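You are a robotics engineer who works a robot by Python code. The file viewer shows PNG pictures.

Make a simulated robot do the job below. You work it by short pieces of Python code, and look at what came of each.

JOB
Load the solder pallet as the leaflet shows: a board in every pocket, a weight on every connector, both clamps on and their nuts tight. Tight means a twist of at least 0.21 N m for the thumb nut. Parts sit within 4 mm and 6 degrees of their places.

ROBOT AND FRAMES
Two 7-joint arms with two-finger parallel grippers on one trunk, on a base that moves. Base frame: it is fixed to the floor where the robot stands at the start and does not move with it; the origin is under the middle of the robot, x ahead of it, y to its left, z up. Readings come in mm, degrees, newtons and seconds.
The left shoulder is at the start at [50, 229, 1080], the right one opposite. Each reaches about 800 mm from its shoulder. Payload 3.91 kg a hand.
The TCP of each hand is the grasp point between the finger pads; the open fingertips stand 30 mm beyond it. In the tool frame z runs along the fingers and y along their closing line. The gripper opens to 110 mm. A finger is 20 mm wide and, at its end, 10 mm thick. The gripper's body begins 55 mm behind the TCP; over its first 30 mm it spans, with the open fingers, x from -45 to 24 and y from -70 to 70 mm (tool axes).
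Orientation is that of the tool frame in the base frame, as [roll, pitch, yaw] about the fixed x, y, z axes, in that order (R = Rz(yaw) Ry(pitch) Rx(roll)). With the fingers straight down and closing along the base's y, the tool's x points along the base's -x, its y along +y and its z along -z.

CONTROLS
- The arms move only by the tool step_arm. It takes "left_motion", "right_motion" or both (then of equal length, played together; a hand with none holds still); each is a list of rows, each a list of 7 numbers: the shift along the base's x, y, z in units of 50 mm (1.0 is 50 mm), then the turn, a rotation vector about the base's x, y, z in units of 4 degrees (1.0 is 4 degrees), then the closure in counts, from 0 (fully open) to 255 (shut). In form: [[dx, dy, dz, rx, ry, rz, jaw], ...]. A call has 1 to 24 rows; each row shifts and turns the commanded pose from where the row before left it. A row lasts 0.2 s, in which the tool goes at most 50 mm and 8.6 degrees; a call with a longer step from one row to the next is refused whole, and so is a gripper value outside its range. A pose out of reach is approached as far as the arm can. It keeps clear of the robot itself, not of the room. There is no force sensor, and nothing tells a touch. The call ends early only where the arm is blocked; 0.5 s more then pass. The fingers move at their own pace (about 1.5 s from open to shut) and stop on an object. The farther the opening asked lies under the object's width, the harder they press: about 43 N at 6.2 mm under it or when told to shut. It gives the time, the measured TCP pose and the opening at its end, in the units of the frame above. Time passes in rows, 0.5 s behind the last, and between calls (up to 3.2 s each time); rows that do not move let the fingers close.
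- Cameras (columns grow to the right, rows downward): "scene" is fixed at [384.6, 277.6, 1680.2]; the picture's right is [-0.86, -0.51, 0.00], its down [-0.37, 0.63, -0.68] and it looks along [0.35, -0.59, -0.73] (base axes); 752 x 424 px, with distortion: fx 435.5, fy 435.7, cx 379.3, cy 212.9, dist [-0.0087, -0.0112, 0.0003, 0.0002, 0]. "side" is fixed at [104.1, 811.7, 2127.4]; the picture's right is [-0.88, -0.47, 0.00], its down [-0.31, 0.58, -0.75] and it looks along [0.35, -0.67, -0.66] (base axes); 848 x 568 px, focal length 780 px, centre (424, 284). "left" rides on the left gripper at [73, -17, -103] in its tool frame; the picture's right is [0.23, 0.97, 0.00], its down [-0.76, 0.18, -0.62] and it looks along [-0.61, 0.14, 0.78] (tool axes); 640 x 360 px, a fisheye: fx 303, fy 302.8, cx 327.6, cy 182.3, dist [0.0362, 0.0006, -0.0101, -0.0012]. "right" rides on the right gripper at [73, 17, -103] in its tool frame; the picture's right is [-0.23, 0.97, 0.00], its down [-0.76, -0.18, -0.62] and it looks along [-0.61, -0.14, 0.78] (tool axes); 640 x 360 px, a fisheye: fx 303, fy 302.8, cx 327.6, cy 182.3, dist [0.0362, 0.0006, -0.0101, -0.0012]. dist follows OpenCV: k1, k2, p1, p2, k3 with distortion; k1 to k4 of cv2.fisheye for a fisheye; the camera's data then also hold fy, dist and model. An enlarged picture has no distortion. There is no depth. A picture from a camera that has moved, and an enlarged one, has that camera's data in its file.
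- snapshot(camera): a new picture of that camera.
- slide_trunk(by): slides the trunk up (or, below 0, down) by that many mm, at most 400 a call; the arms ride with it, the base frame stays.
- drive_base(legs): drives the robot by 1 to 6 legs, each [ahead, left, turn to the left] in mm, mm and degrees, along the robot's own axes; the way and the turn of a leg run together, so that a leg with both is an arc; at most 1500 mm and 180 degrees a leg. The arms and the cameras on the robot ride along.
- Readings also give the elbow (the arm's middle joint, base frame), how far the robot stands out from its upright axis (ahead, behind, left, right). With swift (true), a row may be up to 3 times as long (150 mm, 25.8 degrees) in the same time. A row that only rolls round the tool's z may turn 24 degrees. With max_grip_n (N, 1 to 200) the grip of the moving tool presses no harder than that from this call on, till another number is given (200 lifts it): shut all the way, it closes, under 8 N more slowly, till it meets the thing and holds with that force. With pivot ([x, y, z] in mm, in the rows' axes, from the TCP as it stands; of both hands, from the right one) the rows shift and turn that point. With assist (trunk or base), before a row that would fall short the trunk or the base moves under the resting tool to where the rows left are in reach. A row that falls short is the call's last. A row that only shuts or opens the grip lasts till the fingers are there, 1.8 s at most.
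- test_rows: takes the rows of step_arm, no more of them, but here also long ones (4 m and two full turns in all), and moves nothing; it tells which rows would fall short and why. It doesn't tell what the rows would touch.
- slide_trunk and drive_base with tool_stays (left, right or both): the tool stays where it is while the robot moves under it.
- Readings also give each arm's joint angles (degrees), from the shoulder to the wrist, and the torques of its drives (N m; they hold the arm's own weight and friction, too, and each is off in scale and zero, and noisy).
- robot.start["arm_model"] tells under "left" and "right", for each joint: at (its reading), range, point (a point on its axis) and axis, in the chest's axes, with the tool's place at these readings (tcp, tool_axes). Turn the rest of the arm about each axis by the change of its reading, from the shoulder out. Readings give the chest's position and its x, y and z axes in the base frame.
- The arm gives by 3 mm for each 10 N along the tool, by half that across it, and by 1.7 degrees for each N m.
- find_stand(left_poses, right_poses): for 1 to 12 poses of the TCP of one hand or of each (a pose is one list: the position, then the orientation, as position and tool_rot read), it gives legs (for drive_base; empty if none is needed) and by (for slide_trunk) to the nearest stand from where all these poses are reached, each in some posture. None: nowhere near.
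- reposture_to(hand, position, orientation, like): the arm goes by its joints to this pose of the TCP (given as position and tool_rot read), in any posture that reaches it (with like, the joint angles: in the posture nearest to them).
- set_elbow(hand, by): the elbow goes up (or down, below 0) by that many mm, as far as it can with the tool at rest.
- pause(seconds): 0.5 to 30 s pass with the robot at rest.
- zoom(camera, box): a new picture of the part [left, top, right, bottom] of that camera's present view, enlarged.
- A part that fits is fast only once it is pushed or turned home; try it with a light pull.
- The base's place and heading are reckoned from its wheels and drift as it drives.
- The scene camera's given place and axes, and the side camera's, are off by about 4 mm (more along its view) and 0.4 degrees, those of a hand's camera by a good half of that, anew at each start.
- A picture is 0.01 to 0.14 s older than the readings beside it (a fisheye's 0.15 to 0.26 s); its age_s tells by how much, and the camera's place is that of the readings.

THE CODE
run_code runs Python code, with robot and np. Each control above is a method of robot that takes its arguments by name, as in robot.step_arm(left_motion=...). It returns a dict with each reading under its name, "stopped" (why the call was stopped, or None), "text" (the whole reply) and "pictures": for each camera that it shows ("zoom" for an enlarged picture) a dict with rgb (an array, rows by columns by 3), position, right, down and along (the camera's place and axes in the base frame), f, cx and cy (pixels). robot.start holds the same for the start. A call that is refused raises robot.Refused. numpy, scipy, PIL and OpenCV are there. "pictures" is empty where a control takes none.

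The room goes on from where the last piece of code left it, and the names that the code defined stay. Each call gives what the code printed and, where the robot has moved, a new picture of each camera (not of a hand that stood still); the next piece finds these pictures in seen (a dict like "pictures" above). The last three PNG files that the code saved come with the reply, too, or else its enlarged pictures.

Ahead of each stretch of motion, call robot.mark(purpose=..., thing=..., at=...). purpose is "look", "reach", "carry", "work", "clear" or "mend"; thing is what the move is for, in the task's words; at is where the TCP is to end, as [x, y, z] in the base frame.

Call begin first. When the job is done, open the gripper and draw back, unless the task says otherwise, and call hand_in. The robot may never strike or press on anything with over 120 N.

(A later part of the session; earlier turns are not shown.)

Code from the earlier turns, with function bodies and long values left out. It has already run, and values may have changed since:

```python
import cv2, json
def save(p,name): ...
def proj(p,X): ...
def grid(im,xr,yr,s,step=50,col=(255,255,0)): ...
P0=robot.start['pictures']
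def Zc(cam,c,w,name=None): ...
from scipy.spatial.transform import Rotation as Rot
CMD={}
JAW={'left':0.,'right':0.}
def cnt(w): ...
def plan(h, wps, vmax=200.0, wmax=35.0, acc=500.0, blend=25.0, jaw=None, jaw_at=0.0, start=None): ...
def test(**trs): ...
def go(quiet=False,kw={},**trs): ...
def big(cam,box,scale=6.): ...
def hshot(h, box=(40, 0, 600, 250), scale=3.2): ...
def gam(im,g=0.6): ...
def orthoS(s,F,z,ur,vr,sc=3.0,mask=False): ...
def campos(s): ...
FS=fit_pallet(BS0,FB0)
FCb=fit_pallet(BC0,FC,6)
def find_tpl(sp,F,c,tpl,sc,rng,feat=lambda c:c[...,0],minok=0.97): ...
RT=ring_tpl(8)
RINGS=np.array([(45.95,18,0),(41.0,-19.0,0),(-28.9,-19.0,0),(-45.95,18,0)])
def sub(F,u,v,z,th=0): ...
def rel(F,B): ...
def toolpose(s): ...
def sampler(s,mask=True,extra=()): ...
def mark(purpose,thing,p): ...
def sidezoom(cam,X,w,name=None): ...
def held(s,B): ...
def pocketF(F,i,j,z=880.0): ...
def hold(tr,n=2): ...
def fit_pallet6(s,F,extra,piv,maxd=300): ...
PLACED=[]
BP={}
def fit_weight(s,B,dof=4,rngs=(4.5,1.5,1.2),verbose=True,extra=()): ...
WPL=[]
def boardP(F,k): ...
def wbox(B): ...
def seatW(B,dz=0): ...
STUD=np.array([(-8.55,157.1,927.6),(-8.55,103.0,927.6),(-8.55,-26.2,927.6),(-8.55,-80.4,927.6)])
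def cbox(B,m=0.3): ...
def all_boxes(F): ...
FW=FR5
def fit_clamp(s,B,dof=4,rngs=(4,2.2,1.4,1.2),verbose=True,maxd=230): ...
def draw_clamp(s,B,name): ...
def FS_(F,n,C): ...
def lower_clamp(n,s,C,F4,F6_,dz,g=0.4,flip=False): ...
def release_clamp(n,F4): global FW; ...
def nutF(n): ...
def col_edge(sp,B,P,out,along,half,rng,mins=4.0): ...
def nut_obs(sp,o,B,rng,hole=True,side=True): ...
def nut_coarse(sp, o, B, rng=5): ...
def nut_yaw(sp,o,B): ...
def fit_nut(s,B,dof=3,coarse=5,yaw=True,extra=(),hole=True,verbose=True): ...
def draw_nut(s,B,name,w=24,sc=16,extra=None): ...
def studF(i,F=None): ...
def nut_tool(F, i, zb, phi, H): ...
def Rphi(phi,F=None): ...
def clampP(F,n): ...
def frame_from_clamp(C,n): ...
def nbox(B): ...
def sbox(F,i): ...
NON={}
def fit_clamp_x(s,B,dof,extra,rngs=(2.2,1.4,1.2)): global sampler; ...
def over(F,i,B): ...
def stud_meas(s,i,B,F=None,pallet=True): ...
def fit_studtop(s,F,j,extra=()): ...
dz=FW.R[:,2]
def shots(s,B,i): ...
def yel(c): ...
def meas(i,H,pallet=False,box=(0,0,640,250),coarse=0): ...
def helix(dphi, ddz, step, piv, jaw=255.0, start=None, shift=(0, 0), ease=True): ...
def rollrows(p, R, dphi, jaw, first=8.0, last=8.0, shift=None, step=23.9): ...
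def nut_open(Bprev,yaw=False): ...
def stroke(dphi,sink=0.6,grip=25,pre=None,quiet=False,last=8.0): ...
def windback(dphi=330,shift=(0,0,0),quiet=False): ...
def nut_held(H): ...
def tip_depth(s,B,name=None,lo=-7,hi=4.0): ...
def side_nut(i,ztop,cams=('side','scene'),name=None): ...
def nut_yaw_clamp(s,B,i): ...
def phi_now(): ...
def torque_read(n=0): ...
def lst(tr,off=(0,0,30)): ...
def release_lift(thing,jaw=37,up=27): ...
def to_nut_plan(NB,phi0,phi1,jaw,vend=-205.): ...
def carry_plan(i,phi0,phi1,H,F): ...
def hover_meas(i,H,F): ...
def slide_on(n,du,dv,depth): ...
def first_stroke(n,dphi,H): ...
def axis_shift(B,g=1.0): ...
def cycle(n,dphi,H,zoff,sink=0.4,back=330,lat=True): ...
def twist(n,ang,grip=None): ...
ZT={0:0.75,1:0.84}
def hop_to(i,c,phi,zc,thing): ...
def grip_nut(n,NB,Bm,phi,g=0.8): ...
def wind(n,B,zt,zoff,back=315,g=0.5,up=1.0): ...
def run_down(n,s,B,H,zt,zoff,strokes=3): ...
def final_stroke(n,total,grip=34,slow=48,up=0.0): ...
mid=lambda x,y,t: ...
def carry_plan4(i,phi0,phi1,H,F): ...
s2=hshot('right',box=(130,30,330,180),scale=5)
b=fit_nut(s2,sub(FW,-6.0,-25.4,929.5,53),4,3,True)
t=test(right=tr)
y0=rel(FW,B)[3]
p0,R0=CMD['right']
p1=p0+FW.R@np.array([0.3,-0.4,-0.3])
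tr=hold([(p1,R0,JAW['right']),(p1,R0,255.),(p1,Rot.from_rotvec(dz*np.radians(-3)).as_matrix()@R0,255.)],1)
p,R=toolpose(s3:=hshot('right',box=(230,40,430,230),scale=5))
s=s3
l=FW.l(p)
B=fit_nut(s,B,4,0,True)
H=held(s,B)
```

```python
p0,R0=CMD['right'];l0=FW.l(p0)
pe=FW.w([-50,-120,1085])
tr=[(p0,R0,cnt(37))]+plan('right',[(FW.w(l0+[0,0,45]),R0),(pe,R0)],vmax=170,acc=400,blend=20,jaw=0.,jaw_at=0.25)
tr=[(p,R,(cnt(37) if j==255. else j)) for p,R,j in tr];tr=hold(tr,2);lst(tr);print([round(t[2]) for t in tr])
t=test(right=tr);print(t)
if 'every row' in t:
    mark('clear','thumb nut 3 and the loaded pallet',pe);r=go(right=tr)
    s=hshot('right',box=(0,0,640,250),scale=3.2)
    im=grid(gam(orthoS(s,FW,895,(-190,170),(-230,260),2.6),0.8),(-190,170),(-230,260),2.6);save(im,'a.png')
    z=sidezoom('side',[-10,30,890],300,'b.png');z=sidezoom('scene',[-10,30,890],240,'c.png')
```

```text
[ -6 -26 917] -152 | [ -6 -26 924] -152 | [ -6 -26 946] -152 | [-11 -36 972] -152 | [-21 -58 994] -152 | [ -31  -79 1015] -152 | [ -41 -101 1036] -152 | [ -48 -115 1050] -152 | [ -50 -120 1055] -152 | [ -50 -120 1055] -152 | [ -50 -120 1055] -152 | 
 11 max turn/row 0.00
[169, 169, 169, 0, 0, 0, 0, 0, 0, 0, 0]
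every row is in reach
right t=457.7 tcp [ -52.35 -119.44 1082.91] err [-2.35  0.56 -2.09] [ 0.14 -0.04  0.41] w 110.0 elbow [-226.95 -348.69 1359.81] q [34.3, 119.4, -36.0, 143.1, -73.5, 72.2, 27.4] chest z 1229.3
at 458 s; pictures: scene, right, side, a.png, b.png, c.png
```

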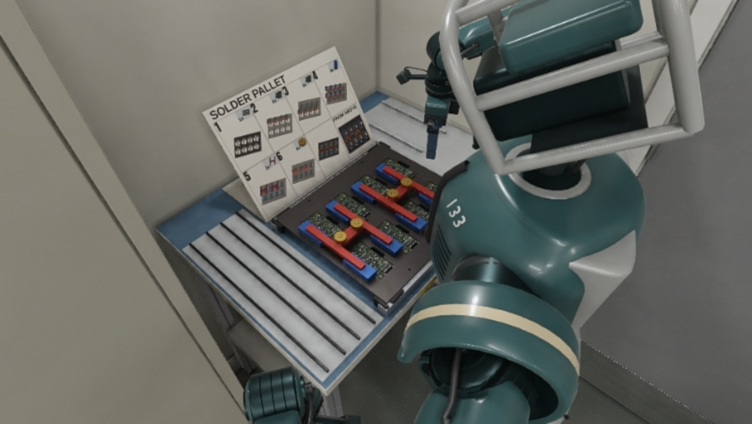

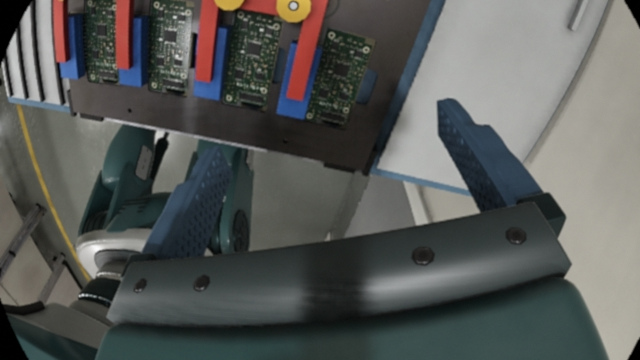

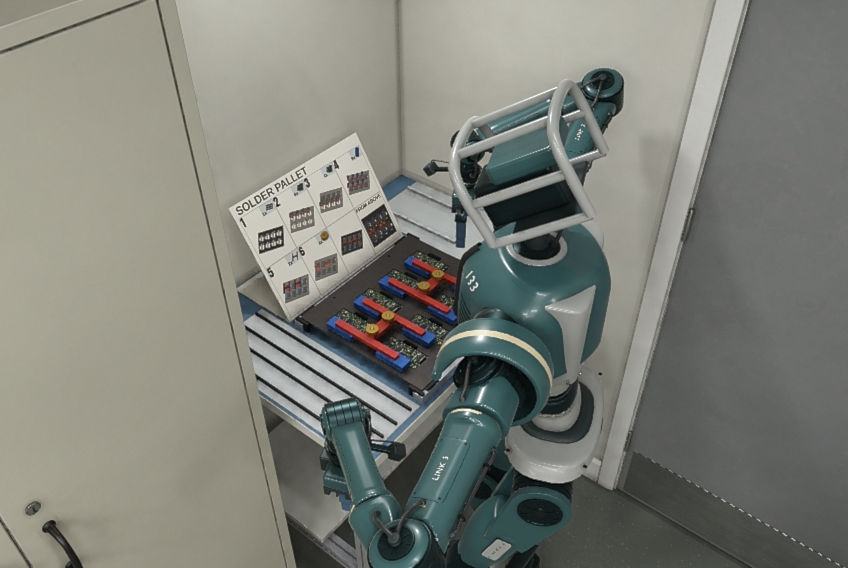

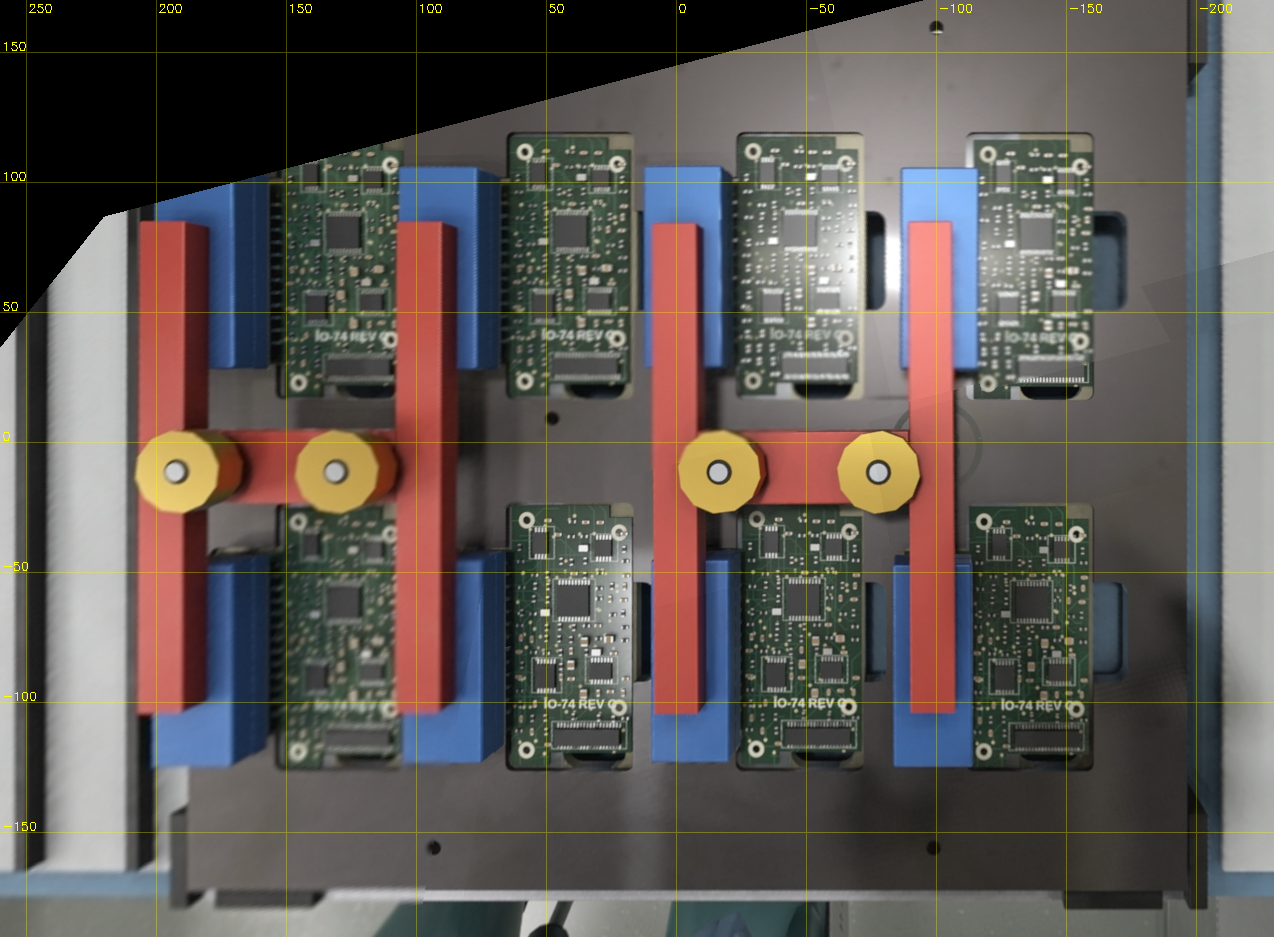

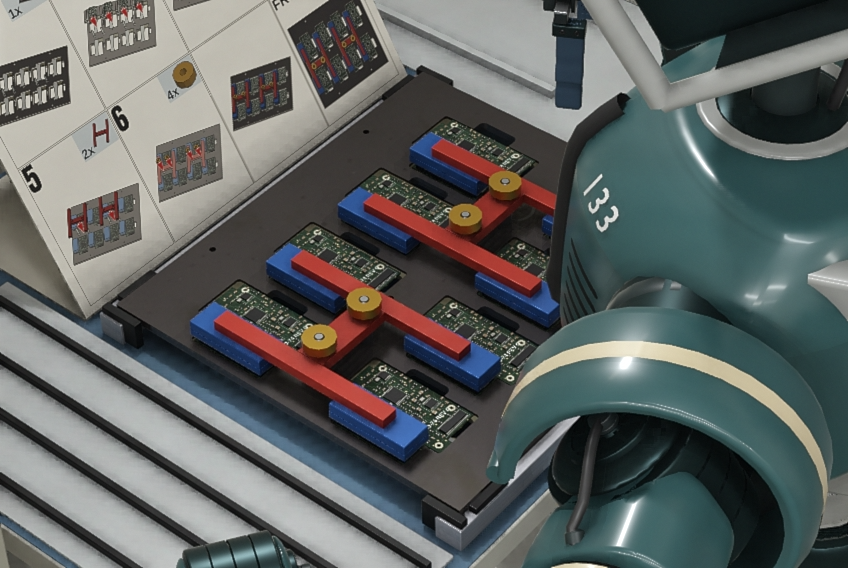

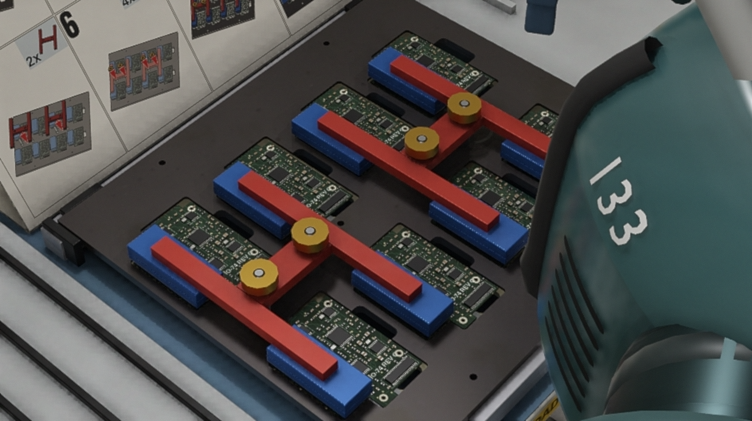

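```python
ex=all_boxes(FW)+cbox(clampP(FW,0))+cbox(clampP(FW,1))+[b for j in NON for b in nbox(sub(FW,*STUD[j][:2],NON[j]))]
F4,Ff=fit_pallet6(s,sub(FW,2,0.5,1.5),ex,np.array([-8.55,0,881.]),maxd=420)
occ=cbox(clampP(Ff,0))+cbox(clampP(Ff,1))+[b for j in NON for b in nbox(sub(Ff,*STUD[j][:2],NON[j]))]
sp=sampler(s,True,occ+[b for kk in WPL for b in wbox(seatW(boardP(Ff,kk)))]);o=campos(s)
print(PLACED,WPL)
for k in PLACED:
    B=boardP(Ff,k);d=[]
    for m in RINGS:
        a=find_tpl(sp,B,m,RT,8,2)
        if a and a[1]>0.6: d.append(np.array(a[0])[:2]-np.array(m)[:2])
    txt='rings %d moved %s'%(len(d),np.round(np.mean(d,0),1) if d else None)
    try: W=fit_weight(s,seatW(B),4,rngs=(3.0,1.5,1.2),verbose=False,extra=occ);wt=rel(seatW(B),W)[:4]
    except Exception as e: wt='not measured'
    print(k,'board in pocket',np.round(BP[k],1) if not hasattr(BP[k],'o') else '',txt,'| weight off seat',wt)
for n in (0,1):
    old=fit_clamp.__defaults__;fit_clamp.__defaults__=old[:-1]+(450,)
    try: C=fit_clamp_x(s,clampP(Ff,n),4,occ[6:]);print('clamp',n,FS_(Ff,n,C)[:4])
    except Exception as e: print('clamp',n,e)
    fit_clamp.__defaults__=old
for i in range(4): side_nut(i,NON[i],cams=('side','scene'))
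z=Zc('side',(378,226),100,'a.png')
save(np.hstack([gam(orthoS(Zc('scene',proj(P0['scene'],FCb.w([0,60,890]))[0],260),FCb,895,(-190,170),(-230,260),1.8),0.8)]),'b.png')
```

```text
pallet fit n 65 (u 35, v 30) inl 54 mad 0.074 centre [ 758.93 -371.02  881.92] yaw -10.33 tilt [-0.37 -0.07]
[(0, 3), (0, 2), (0, 1), (0, 0), (1, 3), (1, 2), (1, 1), (1, 0)] [(0, 0), (0, 1), (0, 2), (0, 3), (1, 0), (1, 1), (1, 2), (1, 3)]
(0, 3) board in pocket [-0.9 -1.7  0. ] rings 4 moved [-0.3  0.4] | weight off seat [-1.36 -0.53  4.8  -0.17]
(0, 2) board in pocket [0.3 0.7 0.1] rings 4 moved [-0.3  0.3] | weight off seat [-1.68 -0.4   4.21  0.01]
(0, 1) board in pocket [0.  0.4 0.1] rings 4 moved [-0.2  0.4] | weight off seat [-1.06 -1.09  2.25  0.13]
(0, 0) board in pocket [-0.5 -0.6  0.3] rings 1 moved [-0.3  0.4] | weight off seat [ 0.21 -7.88  8.48 -0.04]
(1, 3) board in pocket [-0.2  0.1  0. ] rings 4 moved [-0.3  0.2] | weight off seat [ 6.34 -0.01 13.14  0.15]
(1, 2) board in pocket [ 0.8 -0.5 -0.1] rings 3 moved [-0.4 -0.1] | weight off seat [ -4.89   5.11 -10.46   0.16]
(1, 1) board in pocket [ 0.4 -0.2  0.2] rings 4 moved [-0.5 -0.2] | weight off seat [ 1.87 -3.86  3.36 -0.03]
(1, 0) board in pocket [-0.4 -0.9  0.1] rings 1 moved [-0.2 -0.2] | weight off seat [ 1.09 -1.74  2.88 -1.08]
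clamp fit L-1/0 n5 -0.44 L+1/0 n6 -0.06 c-1/0 n1 0.07 c+1/-9 n2 -0.17 i-1/0 n17 -0.16 o-1/0 n21 0.05 mad 0.118
clamp 0 [-0.25  1.05  0.89 -0.02]
clamp fit L-1/0 n3 -0.72 L+1/0 n6 -0.25 c-1/0 n3 -0.16 c+1/-9 n3 -0.32 i-1/0 n12 0.37 o-1/0 n24 0.02 o+1/0 n25 0.17 mad 0.175
clamp 1 [-0.41  0.19  1.17  0.53]
side yaw mod 30 7.7 centre [-0.14  0.  ] score 0.069
scene yaw mod 30 8.0 centre [-0.17  0.  ] score 0.072
side yaw mod 30 6.5 centre [-0.19  0.24] score 0.057
scene yaw mod 30 5.9 centre [-0.25  0.22] score 0.070
side yaw mod 30 23.3 centre [-0.21  0.02] score 0.075
scene yaw mod 30 23.4 centre [-0.08 -0.04] score 0.060
side yaw mod 30 23.5 centre [-0.14  0.34] score 0.067
scene yaw mod 30 26.2 centre [-0.24  0.34] score 0.096
at 458 s; pictures: a.png, b.png
```

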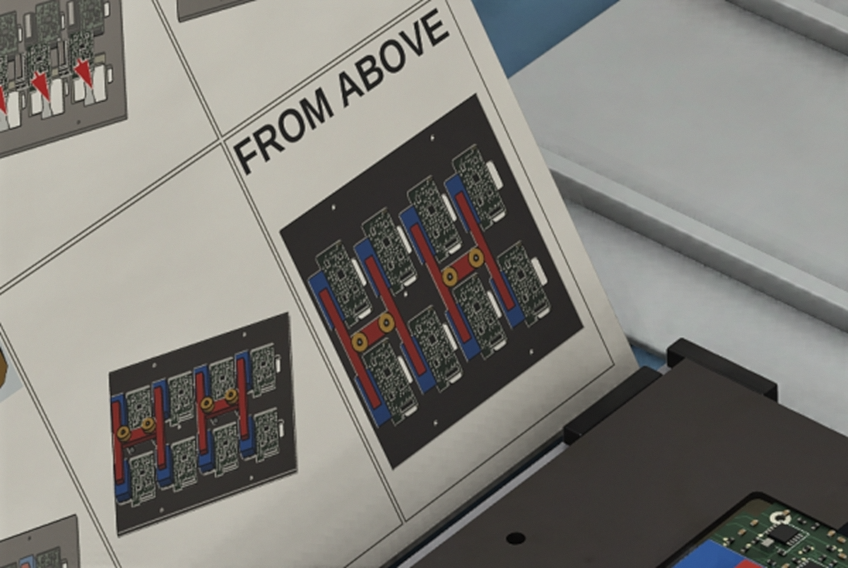

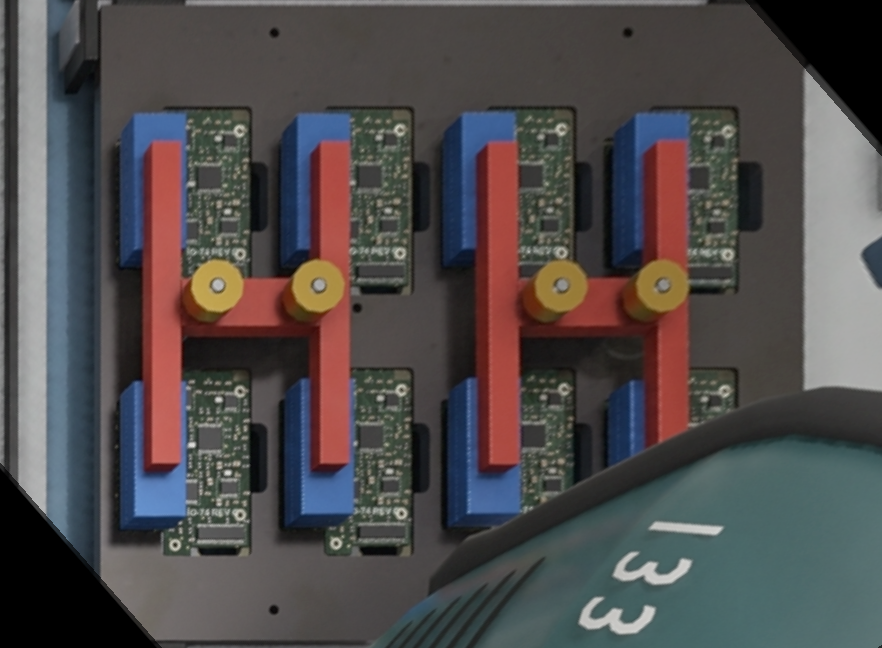

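```python
zw=rel(Ff,seatW(boardP(Ff,(0,0))))[2];print('weight top',zw)
sc=3.0;ur=(-135,125);vr=(-130,215)
def overlay(im,F):
    im=im.copy()
    for k in WPL:
        W=seatW(pocketF(F,k)) if False else seatW(boardP(F,k))
        pts=[F.l(W.w([a*37.6,b*14.6,0])) for a,b in ((1,1),(1,-1),(-1,-1),(-1,1))]
        cv2.polylines(im,[np.array([[(vr[1]-p[1])*sc*16,(ur[1]-p[0])*sc*16] for p in pts]).astype(np.int32)],True,(255,255,0),1,16,4)
    return im
save(overlay(gam(orthoS(s,Ff,zw,ur,vr,sc),0.8),Ff),'a.png')
c=proj(P0['side'],FS.w([0,40,895]))[0];m=big('side',(c[0]-105,c[1]-75,c[0]+105,c[1]+75))
save(overlay(gam(orthoS(m,FS,zw,ur,vr,sc),0.8),FS),'b.png')
for k in WPL:
    B=boardP(Ff,k)
    try: W=fit_weight(s,seatW(B),3,rngs=(3.0,1.5,1.2),verbose=False,extra=occ);print(k,rel(seatW(B),W)[[0,1,3]])
    except Exception as e: print(k,'not measured')
```

```text
weight top 902.0999999999971
(0, 0) [ 0.48 -0.3  -0.01]
(0, 1) [-0.49  0.22  0.02]
(0, 2) [-0.46  0.81  0.03]
(0, 3) [-0.   -0.51 -0.58]
(1, 0) [ 0.01  0.67 -2.51]
(1, 1) [ 0.23 -1.92 -0.02]
(1, 2) [0.35 2.24 0.14]
(1, 3) [-0.29  0.78 -0.05]
at 458 s; pictures: a.png, b.png
```

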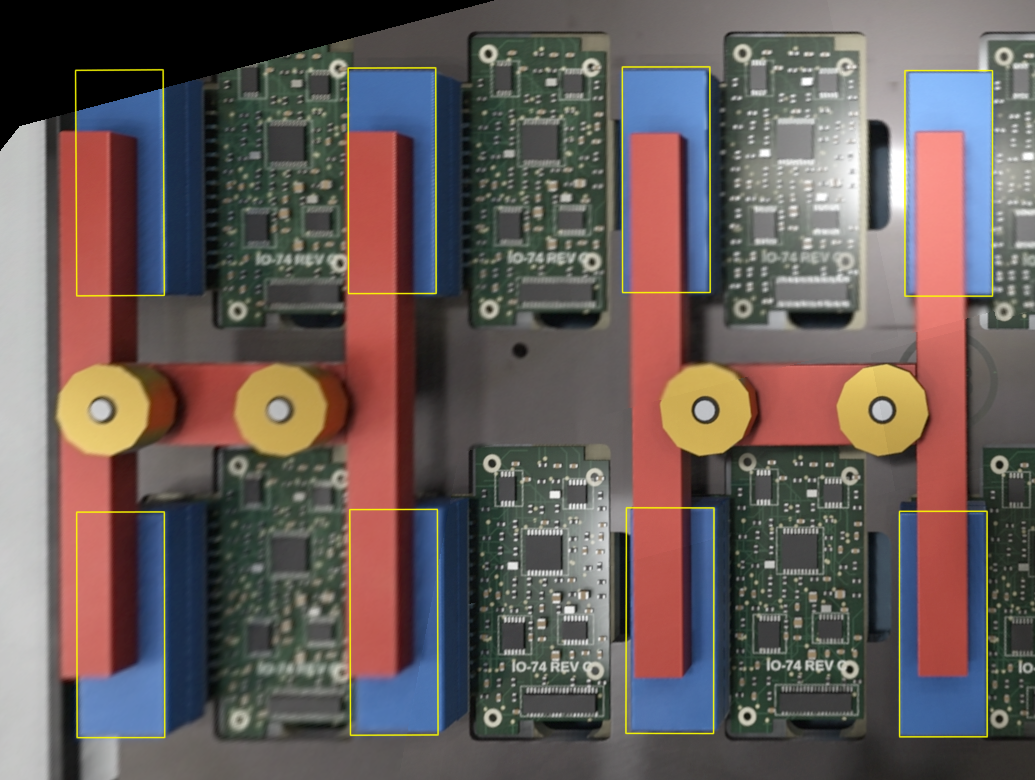

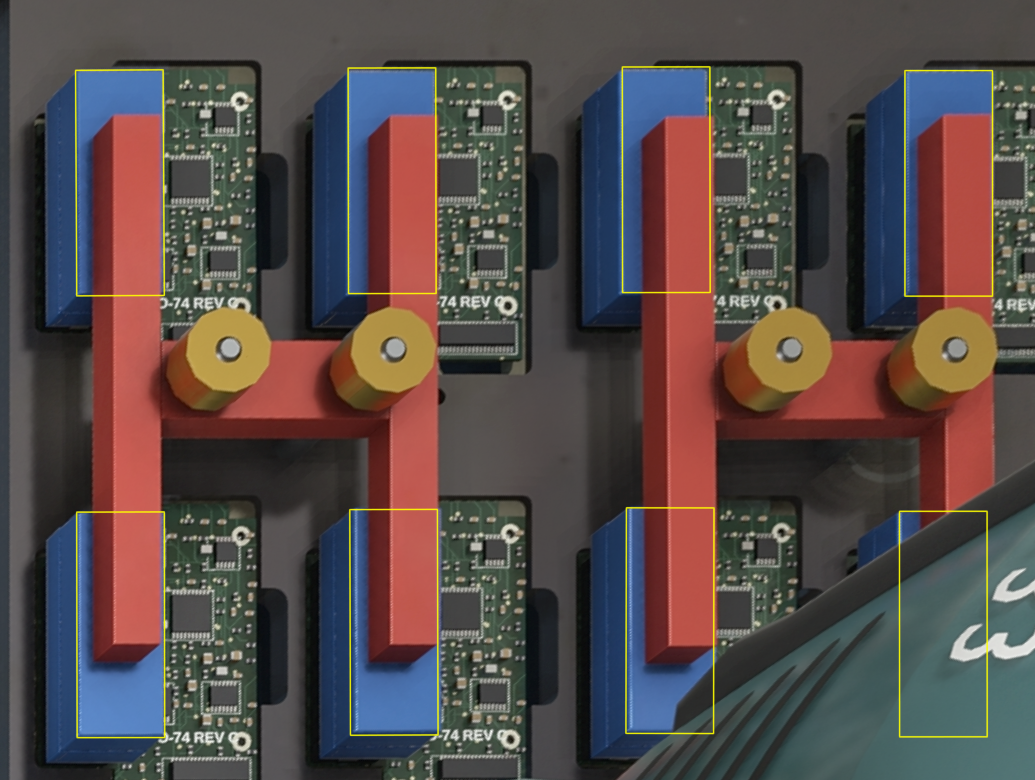

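Request:
hand_in()

```text
Handed in.
```

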